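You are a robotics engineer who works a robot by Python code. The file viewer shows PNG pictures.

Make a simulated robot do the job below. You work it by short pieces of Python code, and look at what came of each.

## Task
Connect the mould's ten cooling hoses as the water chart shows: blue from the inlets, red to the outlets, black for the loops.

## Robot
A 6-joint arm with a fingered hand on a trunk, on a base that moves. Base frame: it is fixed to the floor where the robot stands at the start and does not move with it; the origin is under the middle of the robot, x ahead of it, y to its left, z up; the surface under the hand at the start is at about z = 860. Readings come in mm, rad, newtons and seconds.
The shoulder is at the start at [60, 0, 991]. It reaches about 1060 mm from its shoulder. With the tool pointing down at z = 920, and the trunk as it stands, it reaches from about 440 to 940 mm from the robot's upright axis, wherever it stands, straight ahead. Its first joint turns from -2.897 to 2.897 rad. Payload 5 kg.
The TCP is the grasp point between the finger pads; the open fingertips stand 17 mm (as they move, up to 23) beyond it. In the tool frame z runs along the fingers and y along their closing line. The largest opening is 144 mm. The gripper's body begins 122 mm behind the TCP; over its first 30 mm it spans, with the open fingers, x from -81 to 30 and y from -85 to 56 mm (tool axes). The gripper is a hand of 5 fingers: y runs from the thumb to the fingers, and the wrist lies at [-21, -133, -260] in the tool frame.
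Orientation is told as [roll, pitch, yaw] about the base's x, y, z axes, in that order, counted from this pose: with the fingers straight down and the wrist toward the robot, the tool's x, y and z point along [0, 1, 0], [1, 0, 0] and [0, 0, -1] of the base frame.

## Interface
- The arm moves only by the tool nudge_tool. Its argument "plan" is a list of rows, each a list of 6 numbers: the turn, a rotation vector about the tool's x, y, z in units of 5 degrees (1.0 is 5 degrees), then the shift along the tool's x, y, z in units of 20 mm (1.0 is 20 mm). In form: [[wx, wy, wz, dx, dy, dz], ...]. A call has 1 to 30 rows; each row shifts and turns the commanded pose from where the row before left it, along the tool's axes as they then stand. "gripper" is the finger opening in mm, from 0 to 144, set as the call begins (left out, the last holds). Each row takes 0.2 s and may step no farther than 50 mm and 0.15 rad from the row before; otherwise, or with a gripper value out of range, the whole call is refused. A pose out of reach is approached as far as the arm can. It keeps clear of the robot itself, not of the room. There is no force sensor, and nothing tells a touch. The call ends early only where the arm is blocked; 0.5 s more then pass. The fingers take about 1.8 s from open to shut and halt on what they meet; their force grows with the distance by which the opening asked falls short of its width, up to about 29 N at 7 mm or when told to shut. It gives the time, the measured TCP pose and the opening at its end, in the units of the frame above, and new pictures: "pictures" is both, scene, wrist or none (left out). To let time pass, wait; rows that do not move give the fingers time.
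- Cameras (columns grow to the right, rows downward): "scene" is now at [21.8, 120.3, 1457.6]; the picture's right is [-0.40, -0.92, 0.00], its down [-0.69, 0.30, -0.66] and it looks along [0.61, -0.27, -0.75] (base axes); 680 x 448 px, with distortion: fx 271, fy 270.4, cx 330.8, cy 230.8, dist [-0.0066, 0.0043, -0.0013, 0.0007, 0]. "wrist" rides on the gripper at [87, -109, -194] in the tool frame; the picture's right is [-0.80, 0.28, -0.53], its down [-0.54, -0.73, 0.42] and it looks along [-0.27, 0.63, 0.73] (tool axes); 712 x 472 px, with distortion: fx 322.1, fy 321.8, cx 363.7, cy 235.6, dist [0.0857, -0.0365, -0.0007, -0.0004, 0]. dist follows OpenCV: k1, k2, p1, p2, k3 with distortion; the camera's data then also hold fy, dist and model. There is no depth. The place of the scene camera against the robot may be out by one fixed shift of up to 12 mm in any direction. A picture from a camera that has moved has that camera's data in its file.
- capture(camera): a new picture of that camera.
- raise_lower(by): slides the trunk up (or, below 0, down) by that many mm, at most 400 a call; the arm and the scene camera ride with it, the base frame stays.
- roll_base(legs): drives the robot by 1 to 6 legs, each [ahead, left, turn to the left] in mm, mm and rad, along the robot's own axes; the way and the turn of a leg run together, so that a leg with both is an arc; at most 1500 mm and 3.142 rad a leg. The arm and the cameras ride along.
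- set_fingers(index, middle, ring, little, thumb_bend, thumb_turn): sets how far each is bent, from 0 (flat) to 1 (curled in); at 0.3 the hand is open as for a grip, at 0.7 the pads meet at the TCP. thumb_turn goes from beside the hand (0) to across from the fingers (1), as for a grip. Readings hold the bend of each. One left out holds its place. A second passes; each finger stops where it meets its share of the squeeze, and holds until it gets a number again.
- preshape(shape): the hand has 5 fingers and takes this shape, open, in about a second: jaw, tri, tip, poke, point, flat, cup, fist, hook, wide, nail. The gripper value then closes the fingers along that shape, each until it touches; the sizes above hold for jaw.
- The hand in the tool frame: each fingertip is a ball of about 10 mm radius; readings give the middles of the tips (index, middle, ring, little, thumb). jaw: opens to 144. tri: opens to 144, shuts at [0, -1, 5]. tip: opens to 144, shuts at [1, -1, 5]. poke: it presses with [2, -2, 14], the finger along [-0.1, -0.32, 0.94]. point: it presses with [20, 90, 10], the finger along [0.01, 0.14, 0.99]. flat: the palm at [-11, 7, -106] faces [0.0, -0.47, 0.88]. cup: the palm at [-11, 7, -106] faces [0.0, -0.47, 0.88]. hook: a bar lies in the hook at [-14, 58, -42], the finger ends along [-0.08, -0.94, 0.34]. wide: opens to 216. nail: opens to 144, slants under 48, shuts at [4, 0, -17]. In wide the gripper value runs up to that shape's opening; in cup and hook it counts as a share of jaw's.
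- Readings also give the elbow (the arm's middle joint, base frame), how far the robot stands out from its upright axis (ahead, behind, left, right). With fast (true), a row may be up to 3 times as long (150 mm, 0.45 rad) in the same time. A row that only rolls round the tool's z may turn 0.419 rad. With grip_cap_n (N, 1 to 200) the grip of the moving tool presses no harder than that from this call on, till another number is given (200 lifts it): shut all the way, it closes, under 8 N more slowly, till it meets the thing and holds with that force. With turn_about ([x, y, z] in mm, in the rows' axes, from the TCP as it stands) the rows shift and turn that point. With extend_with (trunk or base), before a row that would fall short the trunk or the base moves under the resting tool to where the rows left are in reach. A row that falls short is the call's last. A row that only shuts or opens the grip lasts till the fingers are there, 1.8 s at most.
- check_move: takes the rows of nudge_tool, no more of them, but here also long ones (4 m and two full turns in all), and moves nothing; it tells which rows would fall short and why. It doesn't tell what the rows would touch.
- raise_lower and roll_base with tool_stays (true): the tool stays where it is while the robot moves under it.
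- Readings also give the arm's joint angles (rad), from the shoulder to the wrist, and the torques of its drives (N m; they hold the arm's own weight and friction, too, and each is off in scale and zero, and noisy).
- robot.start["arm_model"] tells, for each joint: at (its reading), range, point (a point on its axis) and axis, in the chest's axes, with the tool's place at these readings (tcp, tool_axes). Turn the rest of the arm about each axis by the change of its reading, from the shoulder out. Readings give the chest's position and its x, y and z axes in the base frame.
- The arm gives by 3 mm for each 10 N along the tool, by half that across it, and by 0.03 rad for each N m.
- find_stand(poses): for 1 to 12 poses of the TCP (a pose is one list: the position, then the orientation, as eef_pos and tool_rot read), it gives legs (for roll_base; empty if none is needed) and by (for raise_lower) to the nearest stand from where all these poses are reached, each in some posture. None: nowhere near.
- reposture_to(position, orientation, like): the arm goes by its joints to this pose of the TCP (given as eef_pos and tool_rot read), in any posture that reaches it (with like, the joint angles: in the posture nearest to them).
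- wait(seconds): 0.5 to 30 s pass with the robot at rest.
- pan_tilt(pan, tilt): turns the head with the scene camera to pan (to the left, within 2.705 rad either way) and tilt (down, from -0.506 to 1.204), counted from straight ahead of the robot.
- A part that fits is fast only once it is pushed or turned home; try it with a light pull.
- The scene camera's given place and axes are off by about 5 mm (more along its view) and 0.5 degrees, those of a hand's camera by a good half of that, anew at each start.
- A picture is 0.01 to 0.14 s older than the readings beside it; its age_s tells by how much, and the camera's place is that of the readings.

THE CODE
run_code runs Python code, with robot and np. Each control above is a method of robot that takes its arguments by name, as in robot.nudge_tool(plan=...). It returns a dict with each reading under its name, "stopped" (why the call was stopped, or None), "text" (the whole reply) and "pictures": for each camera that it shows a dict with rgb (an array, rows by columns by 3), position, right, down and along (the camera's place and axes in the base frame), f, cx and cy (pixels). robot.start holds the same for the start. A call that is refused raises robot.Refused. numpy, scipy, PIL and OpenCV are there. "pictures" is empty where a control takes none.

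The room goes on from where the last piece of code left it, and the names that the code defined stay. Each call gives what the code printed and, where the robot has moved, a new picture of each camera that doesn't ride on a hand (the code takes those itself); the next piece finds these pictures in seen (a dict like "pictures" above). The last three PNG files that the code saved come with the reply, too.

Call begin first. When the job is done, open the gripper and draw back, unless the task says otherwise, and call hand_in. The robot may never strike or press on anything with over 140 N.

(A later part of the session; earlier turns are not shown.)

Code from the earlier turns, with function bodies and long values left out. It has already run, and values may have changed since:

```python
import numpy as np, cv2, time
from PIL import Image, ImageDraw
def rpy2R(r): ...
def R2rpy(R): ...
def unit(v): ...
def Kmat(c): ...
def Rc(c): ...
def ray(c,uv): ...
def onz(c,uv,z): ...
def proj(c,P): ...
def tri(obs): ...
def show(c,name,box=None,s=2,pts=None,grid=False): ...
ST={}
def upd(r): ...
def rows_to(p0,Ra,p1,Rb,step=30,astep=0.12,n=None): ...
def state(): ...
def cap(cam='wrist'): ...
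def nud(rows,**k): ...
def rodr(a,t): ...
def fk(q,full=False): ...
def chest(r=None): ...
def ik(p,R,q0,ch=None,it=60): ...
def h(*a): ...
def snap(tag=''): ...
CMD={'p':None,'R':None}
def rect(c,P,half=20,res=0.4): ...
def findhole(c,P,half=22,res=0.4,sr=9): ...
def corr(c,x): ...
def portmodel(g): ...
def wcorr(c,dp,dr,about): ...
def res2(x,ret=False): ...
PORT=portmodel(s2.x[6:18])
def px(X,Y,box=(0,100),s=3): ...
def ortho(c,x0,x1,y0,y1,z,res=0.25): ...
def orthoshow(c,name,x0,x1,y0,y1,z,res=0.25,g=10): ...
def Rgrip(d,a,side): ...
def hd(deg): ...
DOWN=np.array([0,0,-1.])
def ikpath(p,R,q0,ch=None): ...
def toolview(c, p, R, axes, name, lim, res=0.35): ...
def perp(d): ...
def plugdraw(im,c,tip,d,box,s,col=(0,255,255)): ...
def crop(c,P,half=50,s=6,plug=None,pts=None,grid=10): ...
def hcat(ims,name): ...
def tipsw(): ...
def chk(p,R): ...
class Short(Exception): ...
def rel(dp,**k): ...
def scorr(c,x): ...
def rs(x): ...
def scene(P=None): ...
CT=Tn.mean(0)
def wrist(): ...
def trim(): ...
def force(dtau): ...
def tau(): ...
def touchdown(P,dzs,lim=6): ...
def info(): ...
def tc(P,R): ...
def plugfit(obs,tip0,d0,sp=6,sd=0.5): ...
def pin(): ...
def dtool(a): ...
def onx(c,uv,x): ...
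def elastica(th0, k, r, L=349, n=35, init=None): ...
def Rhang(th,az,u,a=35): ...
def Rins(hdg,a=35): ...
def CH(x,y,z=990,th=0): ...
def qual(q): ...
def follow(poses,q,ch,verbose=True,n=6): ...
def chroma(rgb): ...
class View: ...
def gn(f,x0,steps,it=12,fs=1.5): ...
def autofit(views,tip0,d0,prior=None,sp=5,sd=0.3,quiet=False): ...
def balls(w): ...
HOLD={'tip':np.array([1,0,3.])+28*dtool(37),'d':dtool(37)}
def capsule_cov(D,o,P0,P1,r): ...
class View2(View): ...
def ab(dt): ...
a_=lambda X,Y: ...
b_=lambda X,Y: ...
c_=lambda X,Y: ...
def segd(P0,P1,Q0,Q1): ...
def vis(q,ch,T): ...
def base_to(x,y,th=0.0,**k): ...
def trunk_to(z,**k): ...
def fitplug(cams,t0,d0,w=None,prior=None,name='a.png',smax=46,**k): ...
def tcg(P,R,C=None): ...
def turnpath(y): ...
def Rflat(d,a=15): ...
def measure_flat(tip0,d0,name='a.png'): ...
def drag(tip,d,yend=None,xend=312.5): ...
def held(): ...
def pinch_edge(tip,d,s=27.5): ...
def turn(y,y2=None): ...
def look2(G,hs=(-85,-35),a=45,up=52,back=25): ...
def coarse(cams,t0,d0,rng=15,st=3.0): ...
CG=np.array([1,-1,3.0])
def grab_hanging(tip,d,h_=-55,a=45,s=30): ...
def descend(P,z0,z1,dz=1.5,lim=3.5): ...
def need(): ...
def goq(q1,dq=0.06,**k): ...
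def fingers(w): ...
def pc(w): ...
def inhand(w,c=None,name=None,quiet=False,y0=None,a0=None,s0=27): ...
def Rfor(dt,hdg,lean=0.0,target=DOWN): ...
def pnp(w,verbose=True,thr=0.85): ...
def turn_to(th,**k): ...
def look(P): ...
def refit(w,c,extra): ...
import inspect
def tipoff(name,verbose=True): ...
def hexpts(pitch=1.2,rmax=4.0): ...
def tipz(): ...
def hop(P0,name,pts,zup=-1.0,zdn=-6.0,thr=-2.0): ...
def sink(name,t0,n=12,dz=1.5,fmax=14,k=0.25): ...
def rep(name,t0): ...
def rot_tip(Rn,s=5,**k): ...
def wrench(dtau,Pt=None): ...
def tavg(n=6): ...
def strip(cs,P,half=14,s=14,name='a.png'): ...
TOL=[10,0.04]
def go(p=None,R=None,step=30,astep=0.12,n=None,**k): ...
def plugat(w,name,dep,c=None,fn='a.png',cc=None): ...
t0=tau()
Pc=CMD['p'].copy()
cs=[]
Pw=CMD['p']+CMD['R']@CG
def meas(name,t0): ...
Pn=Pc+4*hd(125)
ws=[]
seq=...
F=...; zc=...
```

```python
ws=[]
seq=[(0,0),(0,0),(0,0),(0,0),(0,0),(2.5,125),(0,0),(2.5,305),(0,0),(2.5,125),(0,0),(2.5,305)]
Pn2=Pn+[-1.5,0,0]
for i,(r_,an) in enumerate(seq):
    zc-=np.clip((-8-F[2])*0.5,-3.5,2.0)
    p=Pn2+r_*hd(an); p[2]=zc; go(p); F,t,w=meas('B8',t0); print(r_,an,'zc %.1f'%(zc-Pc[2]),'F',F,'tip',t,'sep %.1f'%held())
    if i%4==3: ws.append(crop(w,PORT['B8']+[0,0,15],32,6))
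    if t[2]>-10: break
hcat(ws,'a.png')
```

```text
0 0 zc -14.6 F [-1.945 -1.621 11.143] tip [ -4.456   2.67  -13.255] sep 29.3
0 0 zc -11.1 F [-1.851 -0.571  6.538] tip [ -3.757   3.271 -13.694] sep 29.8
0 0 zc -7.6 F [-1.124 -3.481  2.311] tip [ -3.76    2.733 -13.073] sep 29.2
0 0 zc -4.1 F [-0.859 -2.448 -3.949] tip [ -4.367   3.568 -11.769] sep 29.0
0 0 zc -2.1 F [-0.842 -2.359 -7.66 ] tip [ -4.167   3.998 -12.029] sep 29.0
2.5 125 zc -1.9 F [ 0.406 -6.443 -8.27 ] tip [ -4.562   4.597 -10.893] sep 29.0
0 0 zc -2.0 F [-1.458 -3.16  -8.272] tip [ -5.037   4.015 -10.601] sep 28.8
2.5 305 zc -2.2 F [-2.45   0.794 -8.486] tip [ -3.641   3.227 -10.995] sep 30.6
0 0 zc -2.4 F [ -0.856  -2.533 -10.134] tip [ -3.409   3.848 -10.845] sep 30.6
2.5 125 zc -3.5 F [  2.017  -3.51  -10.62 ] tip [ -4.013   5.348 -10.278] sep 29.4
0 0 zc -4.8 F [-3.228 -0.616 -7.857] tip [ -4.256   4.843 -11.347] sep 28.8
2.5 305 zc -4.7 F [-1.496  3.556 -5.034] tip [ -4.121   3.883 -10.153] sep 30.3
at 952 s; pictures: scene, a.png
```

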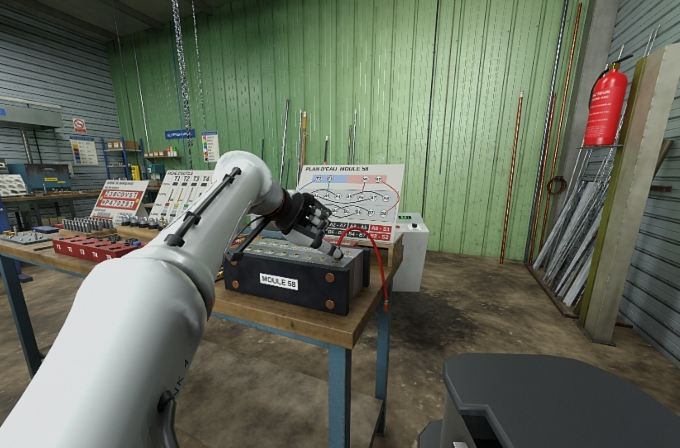

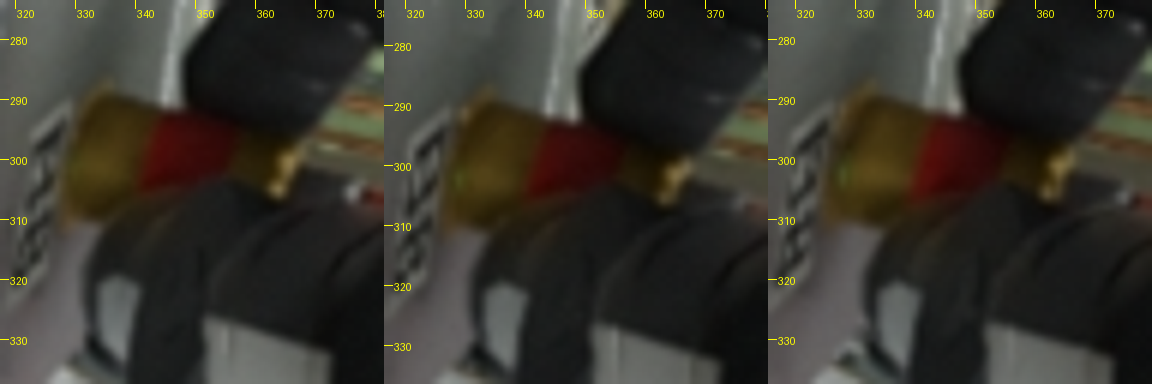

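```python
p=Pn2.copy(); p[2]=zc-12; go(p,n=3); print(meas('B8',t0)[:2]); rel([0,0,7],n=2); go(gripper=34); TOL[:]=[10,0.04]
G=PORT['B8']+[0,0,17]; W=[]
for h_ in (-50,-80):
    try:
        go(G-hd(h_)*45+[0,0,35],Rins(h_,35),step=15,astep=0.1); w=wrist(); cc=pnp(w); W.append(cc if cc is not None else w)
    except Short as e: print(h_,e)
tp,dp=fitplug(W,PORT['B8']+[0,0,-13],DOWN,name='a.png')
print(tp-PORT['B8'],dp,np.degrees(np.arccos(-dp[2])))
hcat([crop(w,PORT['B8']+[0,0,15],28,10) for w in W],'b.png')
```

```text
(array([-5.537,  4.262, 10.553]), array([ -5.371,   5.951, -14.423]))
pnp 6 B2 B3 B4 B5 B6 B7 shift [ 0.765 -1.888 -0.368] rot [0.75  0.009 0.2  ] rms 0.09
pnp 10 A3 B3 A4 B4 A5 B5 A6 B6 A7 B7 shift [ 1.107 -0.688 -1.495] rot [1.727 0.246 0.123] rms 0.15
fit tip [ 422.425 -535.18   956.776] d [-0.084  0.071 -0.994] rms 0.53 sd [0.176 0.173 0.112 0.013 0.012]
[ -1.74    1.781 -13.564] [-0.084  0.071 -0.994] 6.313572822536135
at 958 s; pictures: scene, a.png, b.png
```

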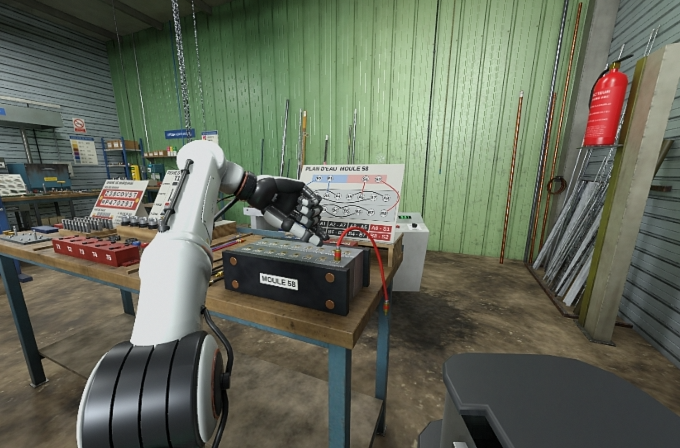

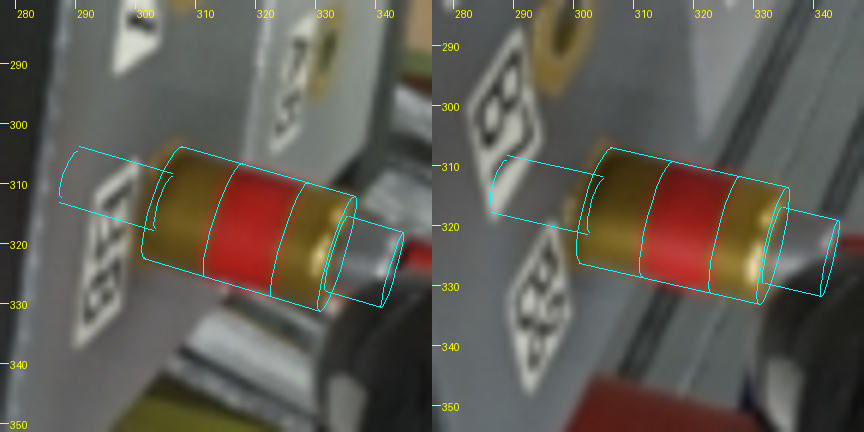

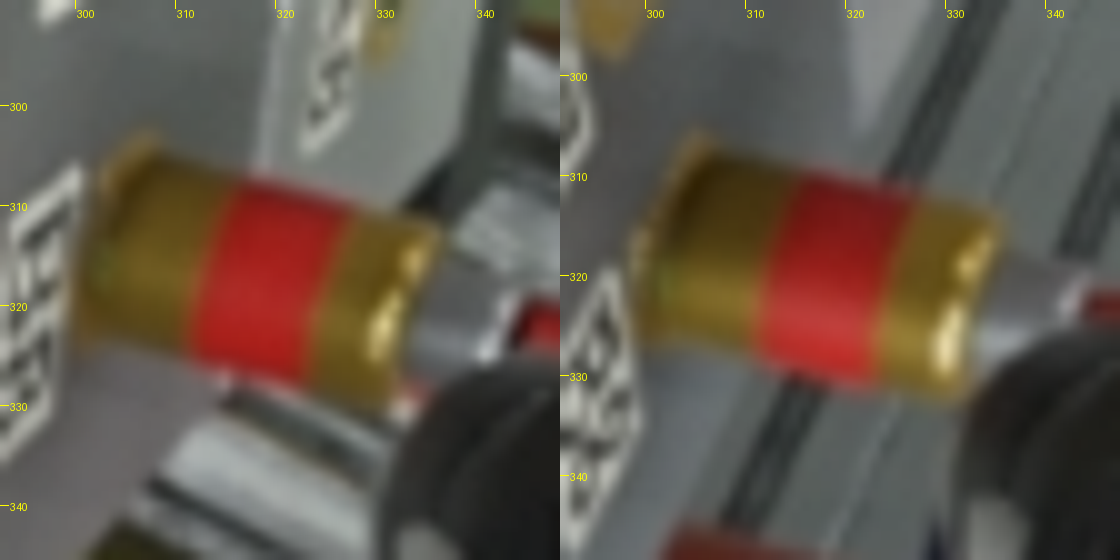

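```python
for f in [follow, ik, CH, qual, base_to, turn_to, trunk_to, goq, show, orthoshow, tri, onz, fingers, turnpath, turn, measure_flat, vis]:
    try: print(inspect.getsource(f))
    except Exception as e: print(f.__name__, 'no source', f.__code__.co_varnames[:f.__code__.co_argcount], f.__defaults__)
c=scene(np.array([500,-640,930.]))
show(c,'a.png',box=(270,150,420,300),s=7)
```

```text
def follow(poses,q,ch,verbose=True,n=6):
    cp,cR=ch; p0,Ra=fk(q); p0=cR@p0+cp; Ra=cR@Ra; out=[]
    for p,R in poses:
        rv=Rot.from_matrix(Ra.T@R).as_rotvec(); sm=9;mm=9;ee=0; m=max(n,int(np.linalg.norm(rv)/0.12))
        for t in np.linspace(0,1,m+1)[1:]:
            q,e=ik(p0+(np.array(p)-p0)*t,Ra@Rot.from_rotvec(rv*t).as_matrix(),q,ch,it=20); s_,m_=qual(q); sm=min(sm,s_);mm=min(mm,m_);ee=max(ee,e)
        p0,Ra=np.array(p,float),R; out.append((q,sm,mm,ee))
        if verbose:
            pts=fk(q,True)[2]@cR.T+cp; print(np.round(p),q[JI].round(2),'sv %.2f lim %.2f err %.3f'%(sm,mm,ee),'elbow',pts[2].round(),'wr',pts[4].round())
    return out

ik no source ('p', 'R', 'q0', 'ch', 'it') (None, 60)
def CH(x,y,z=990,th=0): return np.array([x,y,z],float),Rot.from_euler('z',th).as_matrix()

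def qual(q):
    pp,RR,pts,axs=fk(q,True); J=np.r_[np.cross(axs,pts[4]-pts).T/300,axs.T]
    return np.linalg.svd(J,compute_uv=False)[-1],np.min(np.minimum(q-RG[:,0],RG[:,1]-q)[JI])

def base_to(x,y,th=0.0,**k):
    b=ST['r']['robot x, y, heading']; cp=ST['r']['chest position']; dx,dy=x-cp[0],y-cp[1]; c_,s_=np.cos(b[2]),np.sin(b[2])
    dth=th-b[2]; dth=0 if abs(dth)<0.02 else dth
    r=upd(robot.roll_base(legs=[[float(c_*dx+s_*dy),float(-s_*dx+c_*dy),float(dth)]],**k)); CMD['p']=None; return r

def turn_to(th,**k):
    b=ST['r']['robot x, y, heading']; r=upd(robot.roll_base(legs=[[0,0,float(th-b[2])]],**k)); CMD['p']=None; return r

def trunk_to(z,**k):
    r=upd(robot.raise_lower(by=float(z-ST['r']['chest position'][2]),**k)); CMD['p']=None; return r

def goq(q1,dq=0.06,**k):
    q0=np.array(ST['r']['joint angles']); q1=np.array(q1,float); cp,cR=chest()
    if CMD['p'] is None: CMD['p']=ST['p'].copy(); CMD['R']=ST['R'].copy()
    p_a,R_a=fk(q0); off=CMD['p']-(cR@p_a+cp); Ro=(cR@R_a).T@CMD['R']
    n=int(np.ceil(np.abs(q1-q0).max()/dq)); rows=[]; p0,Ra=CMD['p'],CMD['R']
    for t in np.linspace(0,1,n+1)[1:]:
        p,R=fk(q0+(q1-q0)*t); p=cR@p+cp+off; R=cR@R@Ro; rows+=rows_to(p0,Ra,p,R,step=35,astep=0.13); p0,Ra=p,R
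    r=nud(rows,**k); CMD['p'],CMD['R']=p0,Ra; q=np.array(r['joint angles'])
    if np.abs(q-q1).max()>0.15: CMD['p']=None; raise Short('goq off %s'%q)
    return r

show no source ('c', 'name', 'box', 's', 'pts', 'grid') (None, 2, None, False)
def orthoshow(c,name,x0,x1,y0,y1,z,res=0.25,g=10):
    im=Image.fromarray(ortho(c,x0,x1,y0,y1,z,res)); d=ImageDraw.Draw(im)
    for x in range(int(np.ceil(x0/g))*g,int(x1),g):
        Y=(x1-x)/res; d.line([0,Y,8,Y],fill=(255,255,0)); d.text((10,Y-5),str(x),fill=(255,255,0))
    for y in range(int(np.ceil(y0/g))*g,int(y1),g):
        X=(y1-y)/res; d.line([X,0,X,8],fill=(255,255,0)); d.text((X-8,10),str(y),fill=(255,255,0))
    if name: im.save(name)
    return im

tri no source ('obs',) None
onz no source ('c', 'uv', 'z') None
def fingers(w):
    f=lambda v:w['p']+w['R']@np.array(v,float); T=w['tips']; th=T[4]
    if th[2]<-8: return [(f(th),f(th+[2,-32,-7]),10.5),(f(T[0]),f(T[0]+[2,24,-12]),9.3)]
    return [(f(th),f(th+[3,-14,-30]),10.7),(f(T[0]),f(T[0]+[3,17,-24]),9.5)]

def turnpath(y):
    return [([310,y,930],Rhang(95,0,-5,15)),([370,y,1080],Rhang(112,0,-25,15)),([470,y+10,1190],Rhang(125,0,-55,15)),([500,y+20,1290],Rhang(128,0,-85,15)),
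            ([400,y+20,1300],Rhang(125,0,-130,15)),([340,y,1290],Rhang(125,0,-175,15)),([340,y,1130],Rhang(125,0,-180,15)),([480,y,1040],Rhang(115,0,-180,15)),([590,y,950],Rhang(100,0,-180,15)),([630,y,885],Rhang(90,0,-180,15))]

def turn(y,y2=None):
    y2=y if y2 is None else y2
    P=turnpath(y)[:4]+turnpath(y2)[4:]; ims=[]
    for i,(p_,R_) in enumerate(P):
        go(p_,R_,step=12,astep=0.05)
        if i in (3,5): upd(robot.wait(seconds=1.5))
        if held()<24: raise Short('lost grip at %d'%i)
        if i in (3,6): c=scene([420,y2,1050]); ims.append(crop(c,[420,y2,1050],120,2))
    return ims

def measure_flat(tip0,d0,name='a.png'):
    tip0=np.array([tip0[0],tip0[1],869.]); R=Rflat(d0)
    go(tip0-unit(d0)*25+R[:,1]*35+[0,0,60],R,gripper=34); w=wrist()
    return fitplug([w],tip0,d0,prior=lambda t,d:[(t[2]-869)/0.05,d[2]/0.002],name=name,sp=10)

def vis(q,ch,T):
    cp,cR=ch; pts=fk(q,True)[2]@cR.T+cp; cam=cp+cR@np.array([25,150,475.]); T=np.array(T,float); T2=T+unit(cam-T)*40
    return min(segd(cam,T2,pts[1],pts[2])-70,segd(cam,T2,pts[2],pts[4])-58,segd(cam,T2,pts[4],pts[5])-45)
at 959 s; pictures: scene, a.png
```

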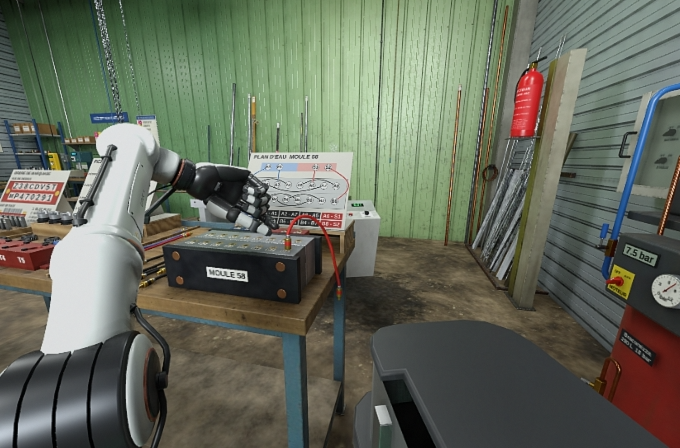

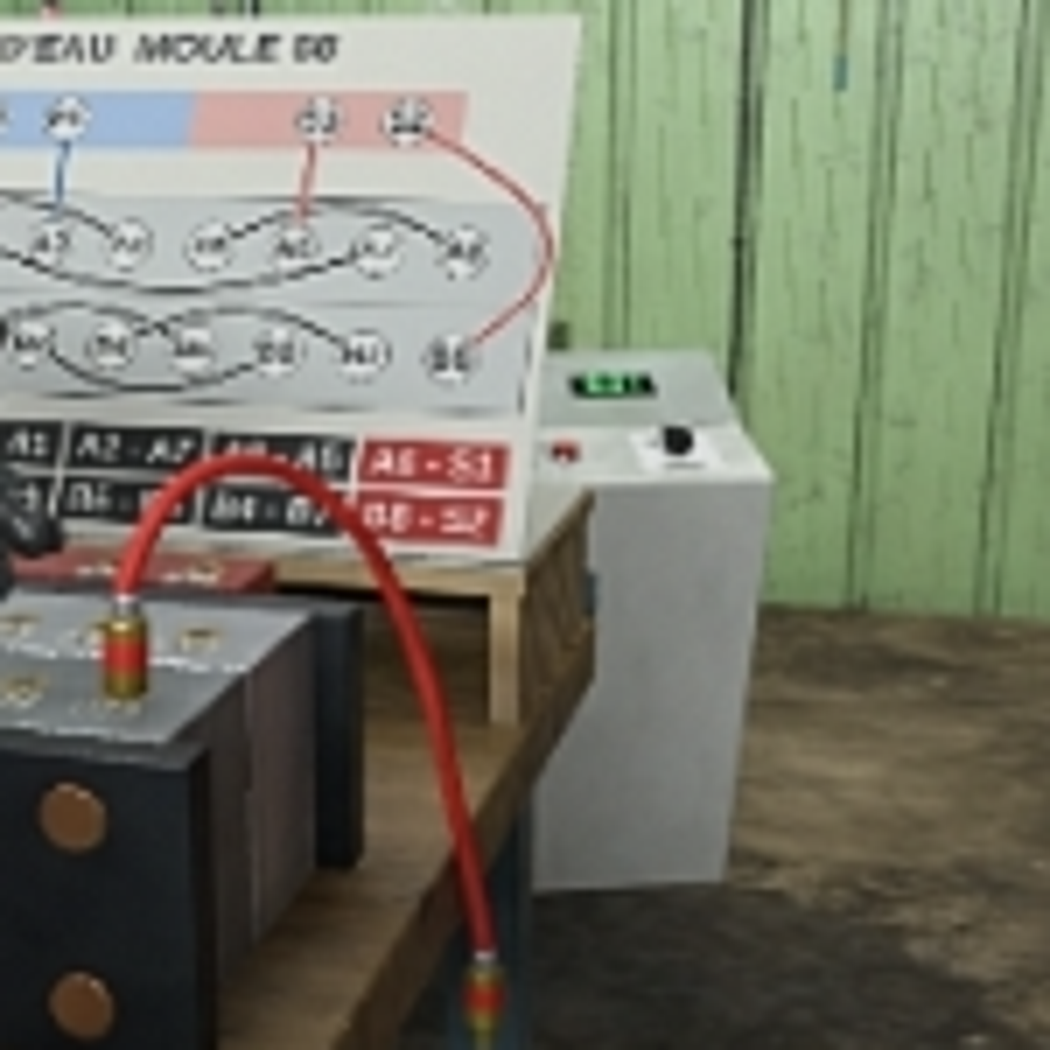

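```python
dr=ray(c,(339.1,292.7)); 
for t in (600,650,700,750,800): 
    P=c['position']+t*dr; print(t,P.round(),np.hypot(*(P-PORT['B8'])[:2]).round())
print(c['position'])
Hm=c['position']+700*dr
def carry(first,second,u0,r0,h0,h1,a=40,z=1022,rad=130,n=6,u1=None):
    A=PORT[first]; B=PORT[second]; v=B-A; r1=np.hypot(*v[:2]); uu=np.degrees(np.arctan2(v[1],v[0]))
    while uu>u0: uu-=360
    out=[]
    for t in np.linspace(0,1,n+1):
        u=u0+(uu-u0)*t; r=np.interp(t,[0,.25,.75,1],[r0,rad,rad,r1]); p=A+r*hd(u); p[2]=z; R=Rins(h0+(h1-h0)*np.clip((t-0.4)/0.6,0,1),a); out.append((tcg(p,R,CG),R))
    return out
q=np.array(ST['r']['joint angles'])
path=[([400,-560,1130],Rins(-50,40)),([400,-690,1050],Rins(-10,40)),(tcg(Hm,Rins(-10,40),CG),Rins(-10,40))]+carry('B8','S2',-60,190,-10,-60,n=8)
for ch in [chest(),CH(-200,-700,660,1.94),CH(-200,-700,760,1.94)]:
    print(ch[0]); _=follow(path,q,ch)
```

```text
600 [ 368. -678.  899.] 152.0
650 [ 411. -669.  876.] 132.0
700 [ 454. -659.  853.] 126.0
750 [ 497. -649.  829.] 134.0
800 [ 541. -640.  806.] 155.0
[-150.504 -793.728 1178.485]
[-130.2 -698.7  660.8]
[ 400 -560 1130] [ 1.54  0.12  0.7  -0.92  1.63 -1.22] sv 0.23 lim 0.67 err 0.000 elbow [ -75. -611. 1007.] wr [ 179. -503. 1314.]
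[ 400 -690 1050] [ 2.34 -0.04  1.15  0.33  1.66 -2.48] sv 0.31 lim 0.52 err 0.000 elbow [-128. -653. 1016.] wr [ 194. -789. 1234.]
[ 453. -658.  855.] [ 2.22 -0.1   1.71  0.63  1.13 -2.62] sv 0.48 lim 0.38 err 0.000 elbow [-149. -644. 1017.] wr [ 247. -757. 1039.]
[ 518. -700. 1025.] [ 2.26  0.3   0.8   0.31  1.6  -2.4 ] sv 0.30 lim 0.42 err 0.000 elbow [ -18. -688.  988.] wr [ 312. -799. 1208.]
[ 406. -695. 1025.] [ 2.34 -0.06  1.24  0.37  1.6  -2.51] sv 0.34 lim 0.49 err 0.000 elbow [-135. -650. 1016.] wr [ 200. -794. 1208.]
[ 336. -632. 1025.] [ 2.24 -0.3   1.47  0.34  1.53 -2.4 ] sv 0.47 lim 0.50 err 0.000 elbow [-215. -623. 1011.] wr [ 130. -731. 1208.]
[ 295. -562. 1025.] [ 2.01 -0.43  1.57  0.23  1.39 -2.16] sv 0.42 lim 0.63 err 0.000 elbow [-264. -635.  999.] wr [  90. -661. 1208.]
[ 304. -482. 1025.] [ 1.57 -0.4   1.54 -0.22  1.14 -1.51] sv 0.40 lim 0.92 err 0.000 elbow [-246. -680. 1002.] wr [  86. -550. 1208.]
[ 359. -422. 1025.] [ 1.34 -0.17  1.35 -0.65  1.15 -1.05] sv 0.41 lim 1.05 err 0.000 elbow [-169. -655. 1016.] wr [ 132. -450. 1208.]
[ 438. -406. 1025.] [ 1.33  0.12  1.04 -0.85  1.26 -0.91] sv 0.38 lim 1.01 err 0.000 elbow [ -86. -598. 1008.] wr [ 210. -392. 1208.]
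[ 524. -425. 1025.] [ 1.4   0.52  0.46 -1.    1.51 -1.01] sv 0.12 lim 0.43 err 0.000 elbow [  28. -535.  948.] wr [ 303. -370. 1208.]
[ 589. -502. 1025.] [ 1.52  0.64  0.33 -1.02  1.54 -0.98] sv 0.01 lim 0.18 err 0.220 elbow [  69. -545.  922.] wr [ 359. -417. 1186.]
[-200. -700.  660.]
[ 400 -560 1130] [ 1.6   0.4   0.33 -0.89  1.71 -1.33] sv 0.06 lim 0.29 err 0.046 elbow [ -59. -587.  971.] wr [ 172. -506. 1303.]
[ 400 -690 1050] [ 2.27  0.17  0.9   0.29  1.64 -2.4 ] sv 0.15 lim 0.50 err 0.000 elbow [-128. -677. 1002.] wr [ 194. -789. 1234.]
[ 453. -658.  855.] [ 2.18  0.09  1.5   0.61  1.11 -2.56] sv 0.40 lim 0.44 err 0.000 elbow [-153. -661. 1009.] wr [ 247. -757. 1039.]
[ 518. -700. 1025.] [ 2.22  0.77  0.03  0.14  1.85 -2.28] sv 0.09 lim 0.00 err 0.044 elbow [  43. -721.  886.] wr [ 302. -796. 1198.]
[ 406. -695. 1025.] [ 1.54  2.06  0.03 -2.41  2.38 -3.  ] sv 0.04 lim 0.00 err 3.701 elbow [  49. -530.  460.] wr [ 395. -384.  288.]
[ 336. -632. 1025.] [ 1.3   2.06  0.03 -2.36  2.3  -3.  ] sv 0.09 lim 0.00 err 3.629 elbow [  14. -468.  460.] wr [ 314. -244.  289.]
[ 295. -562. 1025.] [ 1.12  2.06  0.03 -2.37  2.29 -3.  ] sv 0.09 lim 0.00 err 3.681 elbow [ -21. -429.  460.] wr [ 234. -155.  289.]
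[ 304. -482. 1025.] [ 1.    2.06  0.03 -2.41  2.34 -3.  ] sv 0.09 lim 0.00 err 3.683 elbow [ -49. -407.  460.] wr [ 172. -103.  289.]
[ 359. -422. 1025.] [ 1.01  2.06  0.03 -2.48  2.44 -3.  ] sv 0.09 lim 0.00 err 3.663 elbow [ -46. -409.  460.] wr [ 178. -108.  289.]
[ 438. -406. 1025.] [ 1.13  2.06  0.03 -2.57  2.61 -3.  ] sv 0.08 lim 0.00 err 3.574 elbow [ -19. -431.  460.] wr [ 238. -159.  289.]
[ 524. -425. 1025.] [ 1.27  2.06  0.03 -2.66  2.78 -3.  ] sv 0.07 lim 0.00 err 3.481 elbow [   8. -461.  460.] wr [ 301. -227.  289.]
[ 589. -502. 1025.] [ 1.42  2.06  0.03 -2.69  2.86 -3.  ] sv 0.06 lim 0.00 err 3.451 elbow [  33. -498.  460.] wr [ 358. -311.  289.]
[-200. -700.  760.]
[ 400 -560 1130] [ 1.6   0.08  1.07 -0.77  1.23 -0.98] sv 0.30 lim 0.82 err 0.000 elbow [-159. -623. 1110.] wr [ 179. -503. 1314.]
[ 400 -690 1050] [ 2.27  0.02  1.35  0.46  1.38 -2.53] sv 0.44 lim 0.47 err 0.000 elbow [-178. -660. 1113.] wr [ 194. -789. 1234.]
[ 453. -658.  855.] [ 2.18  0.1   1.73  0.82  0.95 -2.78] sv 0.46 lim 0.23 err 0.000 elbow [-148. -662. 1108.] wr [ 247. -757. 1039.]
[ 518. -700. 1025.] [ 2.22  0.37  0.96  0.43  1.36 -2.46] sv 0.36 lim 0.29 err 0.000 elbow [ -63. -691. 1075.] wr [ 312. -799. 1208.]
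[ 406. -695. 1025.] [ 2.28  0.02  1.41  0.5   1.33 -2.57] sv 0.40 lim 0.43 err 0.000 elbow [-178. -660. 1113.] wr [ 200. -794. 1208.]
[ 336. -632. 1025.] [ 2.18 -0.22  1.66  0.49  1.24 -2.47] sv 0.52 lim 0.45 err 0.000 elbow [-260. -635. 1114.] wr [ 130. -731. 1208.]
[ 295. -562. 1025.] [ 1.99 -0.36  1.77  0.41  1.1  -2.24] sv 0.45 lim 0.57 err 0.000 elbow [-309. -640. 1105.] wr [  90. -661. 1208.]
[ 304. -482. 1025.] [ 1.64 -0.33  1.75 -0.    0.82 -1.56] sv 0.35 lim 0.79 err 0.000 elbow [-296. -667. 1108.] wr [  86. -550. 1208.]
[ 359. -422. 1025.] [ 1.44 -0.11  1.55 -0.52  0.82 -0.96] sv 0.35 lim 0.84 err 0.000 elbow [-220. -644. 1116.] wr [ 132. -450. 1208.]
[ 438. -406. 1025.] [ 1.41  0.18  1.22 -0.77  0.96 -0.75] sv 0.40 lim 1.06 err 0.000 elbow [-134. -593. 1101.] wr [ 210. -392. 1208.]
[ 524. -425. 1025.] [ 1.46  0.53  0.73 -0.9   1.19 -0.78] sv 0.25 lim 0.69 err 0.000 elbow [ -33. -546. 1045.] wr [ 303. -370. 1208.]
[ 589. -502. 1025.] [ 1.56  0.79  0.33 -0.97  1.37 -0.86] sv 0.02 lim 0.22 err 0.071 elbow [  37. -543.  983.] wr [ 365. -414. 1197.]
at 959 s; pictures: none, as the robot has not moved
```

```python
go([380,-500,1130],Rins(-60,40),step=20); go([380,-690,1120],Rins(-10,40),step=25)
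trunk_to(720,tool_stays=True); base_to(-70,-700,ST['r']['robot x, y, heading'][2],tool_stays=True)
W=[]
go([380,-700,960],Rins(-10,40),step=25); W.append(wrist())
go([400,-740,930],Rins(15,40),step=25); W.append(wrist())
c=scene(Hm)
Image.fromarray(np.hstack([w['rgb'] for w in W])).save('a.png')
```

```text
Traceback (most recent call last):
  File "code115", line 6, in <module>
    go([400,-740,930],Rins(15,40),step=25); W.append(wrist())
    ~~^^^^^^^^^^^^^^^^^^^^^^^^^^^^^^^^^^^^
  File "code104", line 10, in go
    if not t.startswith('every row'): raise Short(t)
                                      ^^^^^^^^^^^^^^
Short: would fall short: row 1, 2, 3, 4 (row 1: the arm would meet the robot's body; short by 10.0 mm and 0.087 rad; the last pose is in reach with the trunk moved by 350.0 mm; with extend_with the robot looks for a place from which the rows are in reach)
fingertips at the last pose, as now bent (base frame): [[398.0, -712.0, 927.0], [360.0, -756.0, 983.0], [367.0, -759.0, 1009.0], [371.0, -759.0, 1028.0], [411.0, -766.0, 929.0]]
at 970 s; pictures: scene
```

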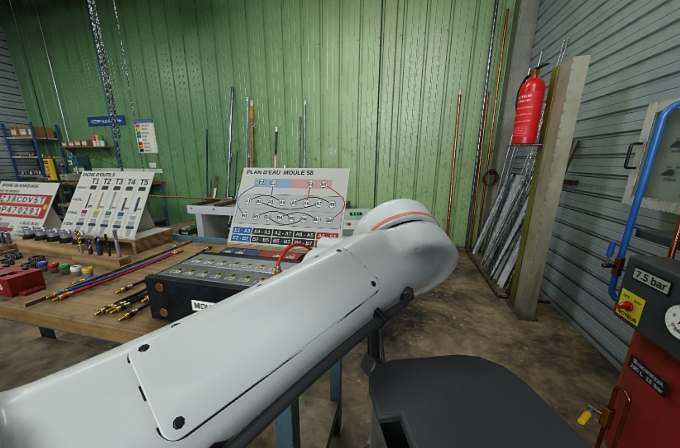

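```python
turn_to(1.2,tool_stays=True); print(ST['r']['stopped'],ST['r']['joint angles'],ST['r']['chest position'])
W=[wrist()]
try: go([400,-740,930],Rins(12,40),step=25); W.append(wrist())
except Short as e: print(e)
c=scene(Hm)
Image.fromarray(np.hstack([w['rgb'] for w in W])).save('a.png')
```

```text
None [1.796, -0.482, 0.0, 1.908, 0.492, 1.59, -2.826] [-70.9, -700.7, 716.4]
would fall short: row 2, 3, 4 (row 2: joint 6 at its end (1 is at the shoulder); short by 13.0 mm and 0.087 rad; another posture of the arm reaches the last pose; with extend_with the robot looks for a place from which the rows are in reach)
fingertips at the last pose, as now bent (base frame): [[398.0, -712.0, 926.0], [358.0, -755.0, 982.0], [364.0, -758.0, 1007.0], [368.0, -758.0, 1026.0], [408.0, -767.0, 927.0]]
at 977 s; pictures: scene, a.png
```

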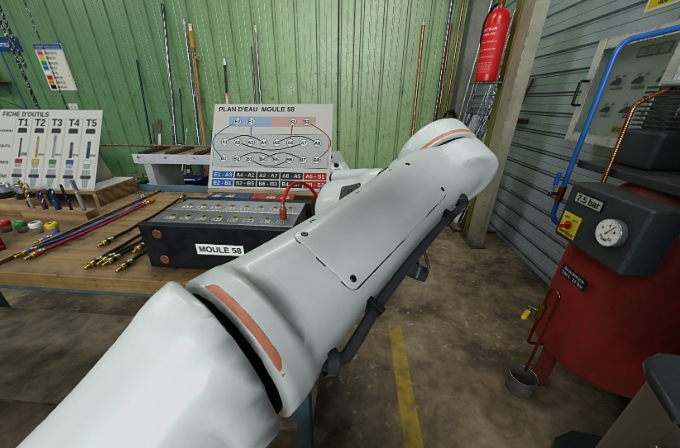

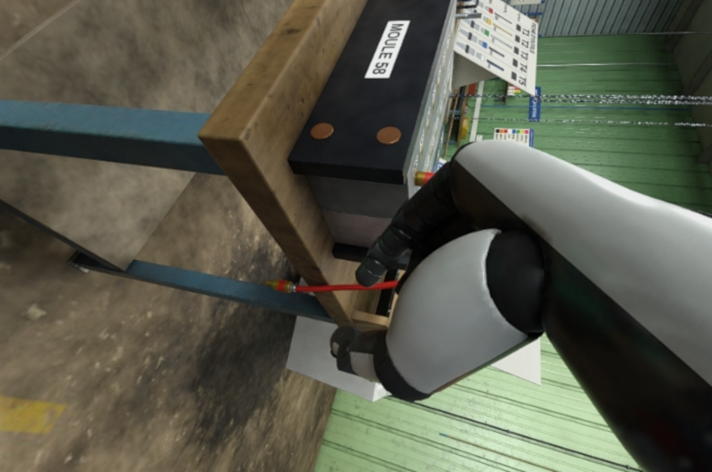

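```python
def tri2(rays):
    A=np.zeros((3,3)); b=np.zeros(3)
    for o,d in rays:
        M=np.eye(3)-np.outer(d,d); A+=M; b+=M@o
    P=np.linalg.solve(A,b); return P,[np.linalg.norm(np.cross(P-o,d)) for o,d in rays]
w=W[0]
Hm,e=tri2([(np.array([-150.504,-793.728,1178.485]),dr),(w['position'],ray(w,(285,286.5)))]); print(Hm,e,Hm-PORT['B8'])
q=np.array(ST['r']['joint angles'])
for h_ in (0,-10,-20,-30):
    R=Rins(h_,40); p=tcg(Hm,R,CG); print(h_,'cam',(p+R@CT[:3]).round(),'index knuckle',(p+R@[9,75,-60]).round(),(p+R@[25,60,-110]).round()); _=follow([(p-hd(h_)*50+[0,0,40],R),(p,R)],q,chest())
```

```text
[ 551.84  -637.415  804.013] [np.float64(3.4264555448996123), np.float64(3.4264555448995977)] [ 127.674 -100.454 -166.328]
0 cam [ 346. -745.  865.] index knuckle [ 498. -561.  838.] [ 450. -576.  858.]
[ 500. -636.  847.] [ 1.53 -0.18  1.95  0.71  1.26 -2.96] sv 0.44 lim 0.04 err 0.000 elbow [ -73. -637. 1072.] wr [ 315. -770. 1030.]
[ 550. -636.  807.] [ 1.5  -0.03  1.89  0.79  1.17 -3.  ] sv 0.54 lim 0.00 err 0.006 elbow [ -22. -654. 1071.] wr [ 365. -770.  990.]
-10 cam [ 330. -707.  865.] index knuckle [ 512. -553.  838.] [ 462. -560.  858.]
[ 501. -627.  847.] [ 1.44 -0.27  2.03  0.75  0.99 -2.7 ] sv 0.44 lim 0.22 err 0.000 elbow [-104. -632. 1068.] wr [ 295. -727. 1030.]
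[ 550. -636.  807.] [ 1.43 -0.11  1.98  0.86  0.92 -2.8 ] sv 0.45 lim 0.20 err 0.000 elbow [ -49. -645. 1073.] wr [ 345. -735.  990.]
-20 cam [ 321. -668.  865.] index knuckle [ 528. -548.  838.] [ 477. -545.  858.]
[ 504. -619.  847.] [ 1.31 -0.32  2.07  0.68  0.71 -2.34] sv 0.34 lim 0.27 err 0.000 elbow [-125. -637. 1064.] wr [ 284. -681. 1030.]
[ 551. -636.  807.] [ 1.34 -0.17  2.03  0.85  0.66 -2.53] sv 0.32 lim 0.47 err 0.000 elbow [ -69. -643. 1072.] wr [ 331. -698.  990.]
-30 cam [ 320. -627.  865.] index knuckle [ 544. -545.  838.] [ 494. -534.  858.]
[ 508. -611.  847.] [ 1.17 -0.34  2.09  0.35  0.48 -1.78] sv 0.22 lim 0.32 err 0.000 elbow [-130. -648. 1063.] wr [ 280. -633. 1030.]
[ 551. -636.  807.] [ 1.24 -0.2   2.06  0.66  0.42 -2.09] sv 0.20 lim 0.48 err 0.000 elbow [ -80. -644. 1071.] wr [ 324. -658.  990.]
at 977 s; pictures: none, as the robot has not moved
```

```python
def Rdown(yaw,tilt=0):
    y=hd(yaw); z=DOWN.copy(); t=np.radians(tilt); y,z=np.cos(t)*y-np.sin(t)*z,np.cos(t)*z+np.sin(t)*y
    return np.c_[np.cross(y,z),y,z]
A=PORT['B8']; q=np.array(ST['r']['joint angles'])
path=[([400,-680,1130],Rins(-20,45)),(A+95*hd(-38)+[0,0,170],Rdown(40,15))]+[(A+95*hd(u)+[0,0,55],Rdown(np.interp(u,[-170,-38],[-60,40]),15)) for u in (-38,-70,-100,-130,-170)]
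_=follow(path,q,chest())
print(Rins(-20,45),Rdown(40,15))
```

```text
[ 400 -680 1130] [ 1.6  -0.26  1.24  0.15  1.73 -2.25] sv 0.42 lim 0.28 err 0.000 elbow [ -99. -625. 1069.] wr [ 196. -748. 1329.]
[ 499. -595. 1140.] [ 1.43  0.43  0.29 -0.05  2.13 -1.29] sv 0.04 lim 0.26 err 0.000 elbow [ 128. -685. 1023.] wr [ 363. -738. 1357.]
[ 499. -595. 1025.] [ 1.43  0.03  1.21  0.24  1.57 -1.35] sv 0.20 lim 0.59 err 0.000 elbow [  -2. -656. 1069.] wr [ 363. -738. 1242.]
[ 457. -626. 1025.] [ 1.37 -0.24  1.47  0.04  1.28 -0.83] sv 0.47 lim 1.09 err 0.000 elbow [ -95. -638. 1070.] wr [ 274. -700. 1242.]
[ 408. -631. 1025.] [ 1.14 -0.42  1.61 -0.51  1.24 -0.14] sv 0.43 lim 0.95 err 0.000 elbow [-156. -652. 1056.] wr [ 210. -628. 1242.]
[ 363. -610. 1025.] [ 0.75 -0.42  1.62 -1.23  1.66  0.4 ] sv 0.43 lim 0.94 err 0.000 elbow [-147. -693. 1055.] wr [ 182. -531. 1242.]
[ 331. -553. 1025.] [ 0.44 -0.14  1.38 -2.    2.55  0.42] sv 0.22 lim 0.31 err 0.000 elbow [ -58. -653. 1072.] wr [ 214. -394. 1242.]
[[-0.664  0.342  0.664]
 [ 0.242  0.94  -0.242]
 [-0.707 -0.    -0.707]] [[-0.643  0.74   0.198]
 [ 0.766  0.621  0.166]
 [-0.     0.259 -0.966]]
at 977 s; pictures: none, as the robot has not moved
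```

```python
go([400,-680,1110],Rins(-20,45),step=25,gripper=44)
go(A+95*hd(-38)+[0,0,135],Rdown(35,20),step=20)
w=wrist(); c=scene(A+[50,-50,50])
pts=[A+r*hd(-38)+[0,0,z] for r,z in [(0,34),(20,75),(55,88),(95,65),(125,15),(150,-70),(162,-144)]]
show(w,'a.png',pts=pts); show(c,'b.png',box=(270,150,420,300),s=6,pts=pts)
```

```text
Traceback (most recent call last):
  File "code119", line 6, in <module>
    show(w,'a.png',pts=pts); show(c,'b.png',box=(270,150,420,300),s=6,pts=pts)
    ~~~~^^^^^^^^^^^^^^^^^^^
ValueError: cannot reshape array of size 21 into shape (2)
at 983 s; pictures: scene
```

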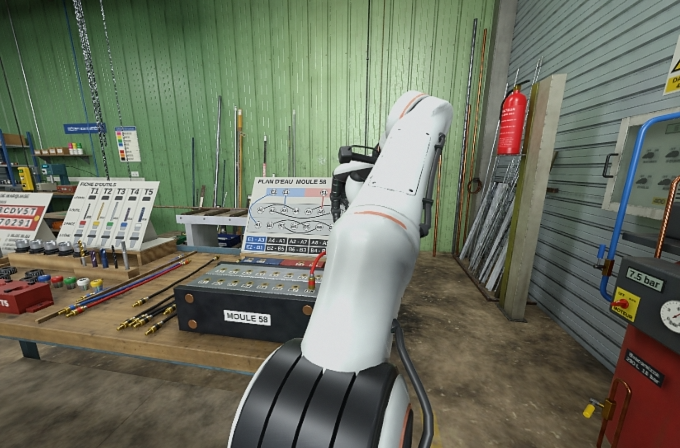

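```python
def view(c,name=None,P3=(),box=None,s=2,lines=()):
    H,Wd=c['rgb'].shape[:2]; x0,y0,x1,y1=box or (0,0,Wd,H)
    M=np.array([[s,0,-x0*s],[0,s,-y0*s]],float); im=cv2.warpAffine(c['rgb'],M,(int((x1-x0)*s),int((y1-y0)*s)),flags=cv2.INTER_CUBIC)
    f=lambda P:tuple(int(round(v)) for v in (proj(c,np.array(P,float))-[x0,y0])*s)
    for P in P3:
        if (np.array(P)-c['position'])@c['along']>20: cv2.drawMarker(im,f(P),(0,255,0),cv2.MARKER_CROSS,9,1)
    for L in lines:
        for a_,b_ in zip(L[:-1],L[1:]): cv2.line(im,f(a_),f(b_),(0,255,255),1,cv2.LINE_AA)
    g=50 if s<3 else 20 if s<6 else 10
    for u in range(int(np.ceil(x0/g))*g,int(x1),g): X=int((u-x0)*s); cv2.line(im,(X,0),(X,7),(255,255,0)); cv2.putText(im,str(u),(X-10,18),0,0.35,(255,255,0))
    for v in range(int(np.ceil(y0/g))*g,int(y1),g): Y=int((v-y0)*s); cv2.line(im,(0,Y),(7,Y),(255,255,0)); cv2.putText(im,str(v),(9,Y+4),0,0.35,(255,255,0))
    im=Image.fromarray(im)
    if name: im.save(name)
    return im
_=view(w,'a.png',pts,s=1.6)
```

```text
at 983 s; pictures: a.png
```

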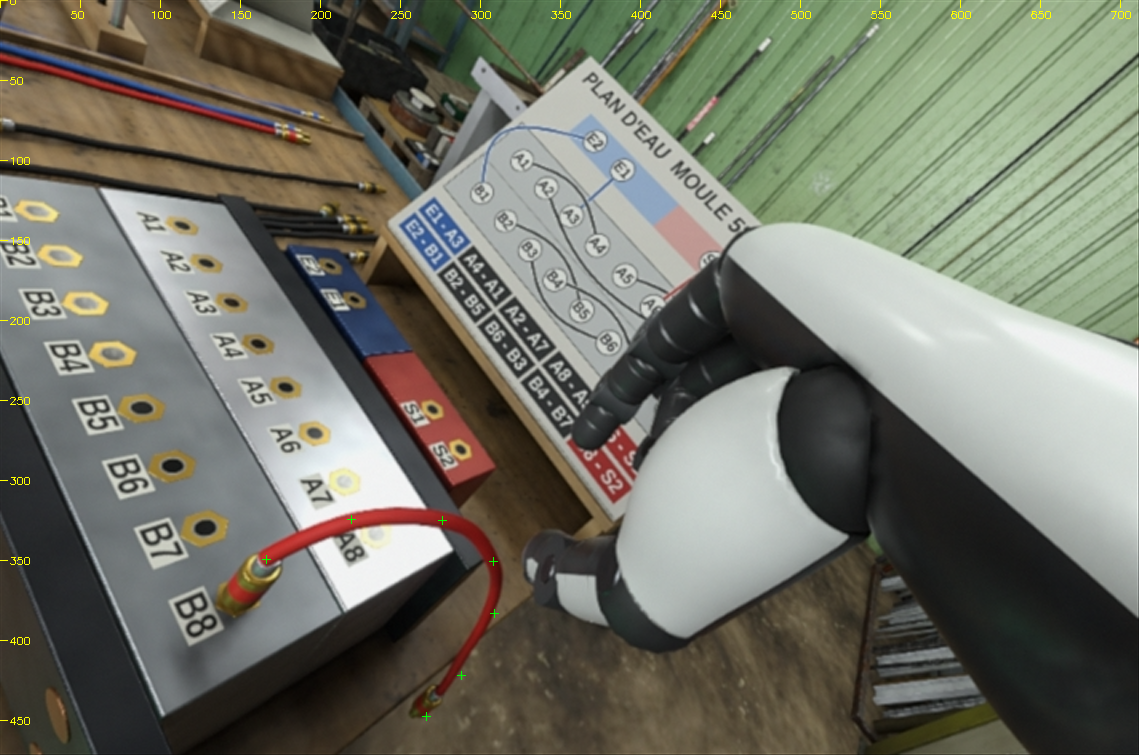

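```python
go(A+95*hd(-38)+[0,0,47],Rdown(38,15),step=12)
ims=[view(wrist(),s=0.8)]
for u in (-55,-75,-95,-115,-135,-155,-172):
    go(A+95*hd(u)+[0,0,47],Rdown(np.interp(u,[-172,-38],[-50,38]),15),step=6,astep=0.05)
    if u in (-95,-135,-172): ims.append(view(wrist(),s=0.8))
hcat(ims[:2],'a.png'); hcat(ims[2:],'b.png')
```

```text
Traceback (most recent call last):
  File "code121", line 5, in <module>
    go(A+95*hd(u)+[0,0,47],Rdown(np.interp(u,[-172,-38],[-50,38]),15),step=6,astep=0.05)
    ~~^^^^^^^^^^^^^^^^^^^^^^^^^^^^^^^^^^^^^^^^^^^^^^^^^^^^^^^^^^^^^^^^^^^^^^^^^^^^^^^^^^
  File "code104", line 10, in go
    if not t.startswith('every row'): raise Short(t)
                                      ^^^^^^^^^^^^^^
Short: would fall short: row 2, 3, 4, 5, 6 (row 2: the arm would meet the robot's body; short by 6.0 mm and 0.035 rad; the last pose is in reach with the trunk moved by -50.0 mm; with extend_with the robot looks for a place from which the rows are in reach)
fingertips at the last pose, as now bent (base frame): [[416.0, -630.0, 1020.0], [359.0, -631.0, 1080.0], [347.0, -651.0, 1091.0], [340.0, -667.0, 1099.0], [354.0, -617.0, 1005.0]]
at 990 s; pictures: scene
```

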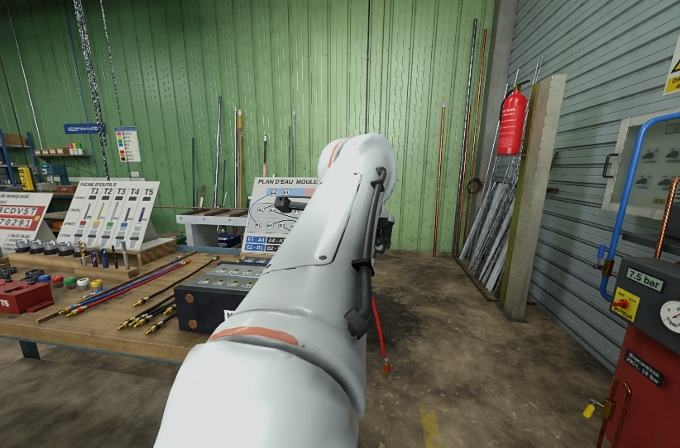

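```python
def base_keep(x,y,**k): return base_to(x,y,ST['r']['robot x, y, heading'][2],**k)
base_keep(-170,-700,tool_stays=True)
for u in (-115,-135,-155,-172):
    go(A+95*hd(u)+[0,0,47],Rdown(np.interp(u,[-172,-38],[-50,38]),15),step=6,astep=0.05)
    if u in (-135,-172): ims.append(view(wrist(),s=0.8))
hcat(ims[:2],'a.png'); hcat(ims[2:],'b.png'); _=scene([330,-560,930])
```

```text
at 1007 s; pictures: scene, a.png, b.png
```

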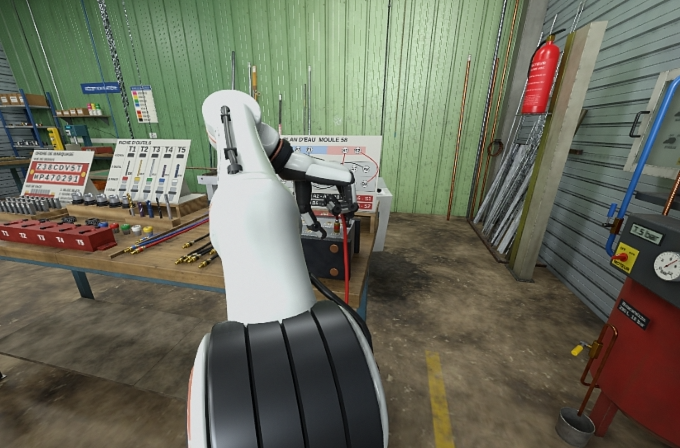

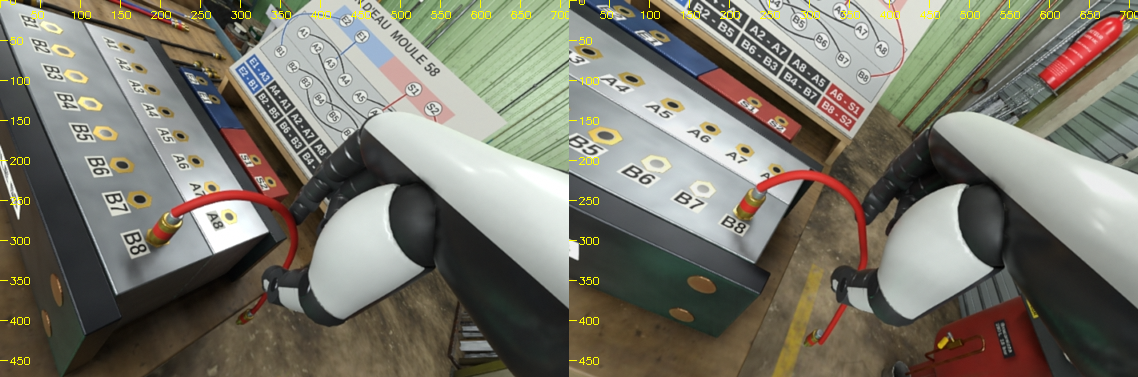

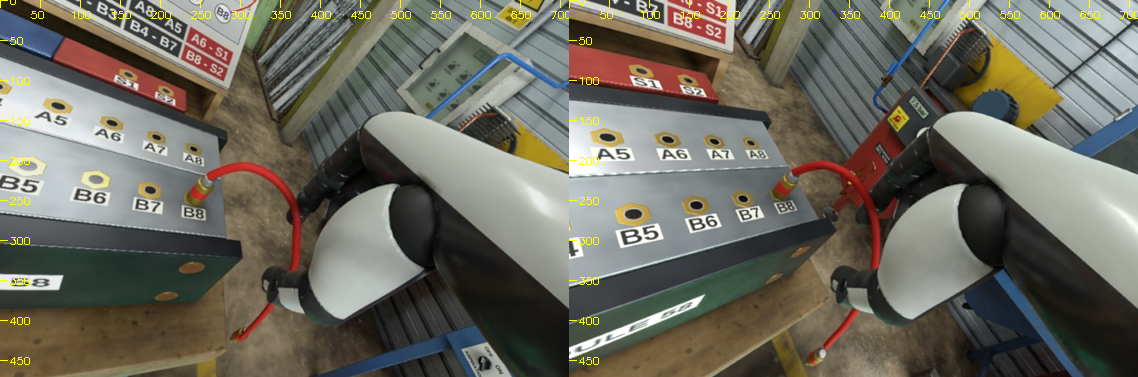

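```python
w0=wrist()
rel([0,0,85],step=10); upd(robot.wait(seconds=3)); w1=wrist()
arch=lambda A,u:[A+r*hd(u)+[0,0,z] for r,z in [(0,34),(20,75),(55,90),(95,68),(123,15),(148,-70),(162,-144)]]
hcat([view(w0,None,arch(A,-160),s=1.1),view(w1,None,arch(A,-160),s=1.1)],'a.png')
```

```text
at 1016 s; pictures: scene, a.png
```

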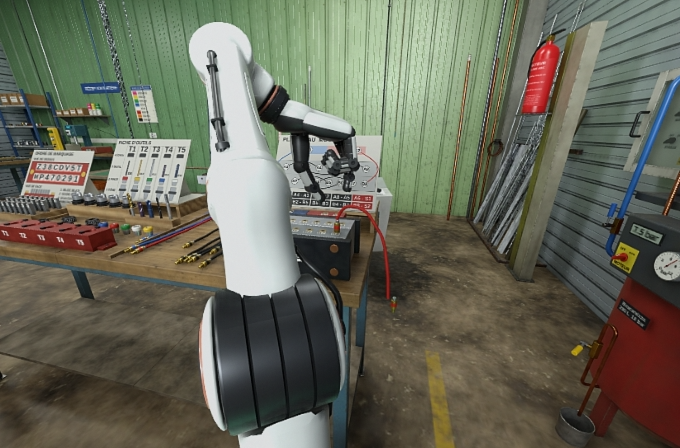

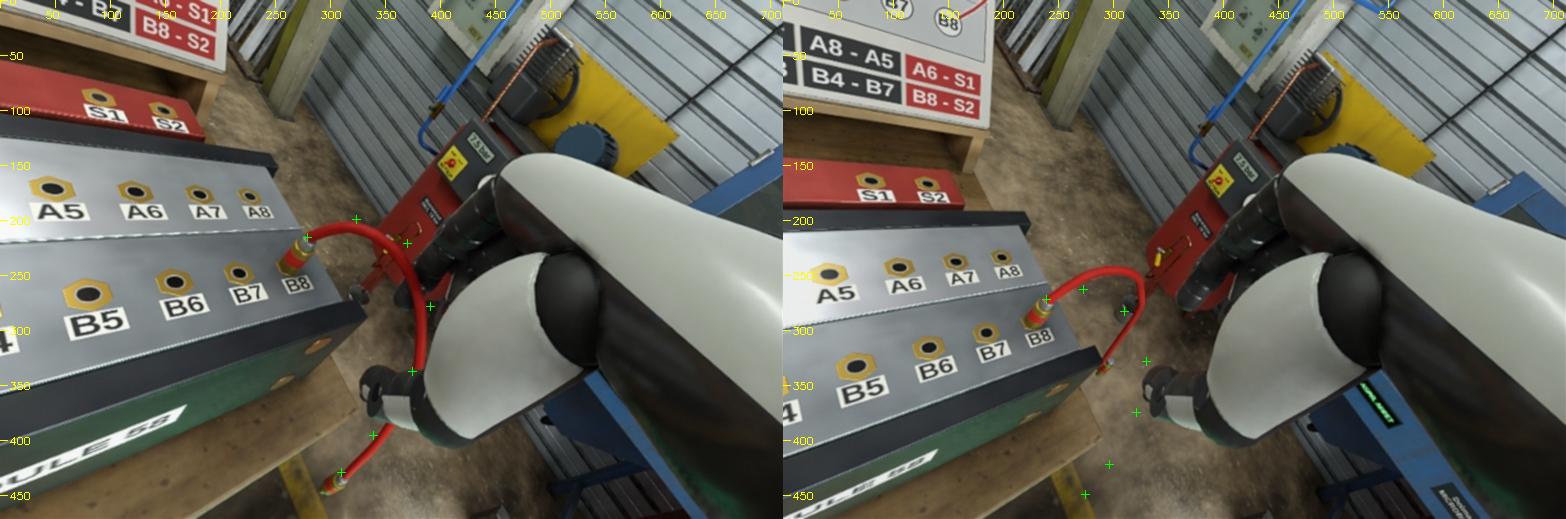

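```python
ims=[]
for i in range(4):
    upd(robot.wait(seconds=2 if i<2 else 6)); c=scene(); ims.append(view(c,None,arch(A,-38)+arch(A,-90),box=(300,190,420,330),s=3.2))
hcat(ims,'a.png'); w=wrist(); _=view(w,'b.png',arch(A,-38)+arch(A,-90),s=1.5)
```

```text
at 1036 s; pictures: scene, a.png, b.png
```

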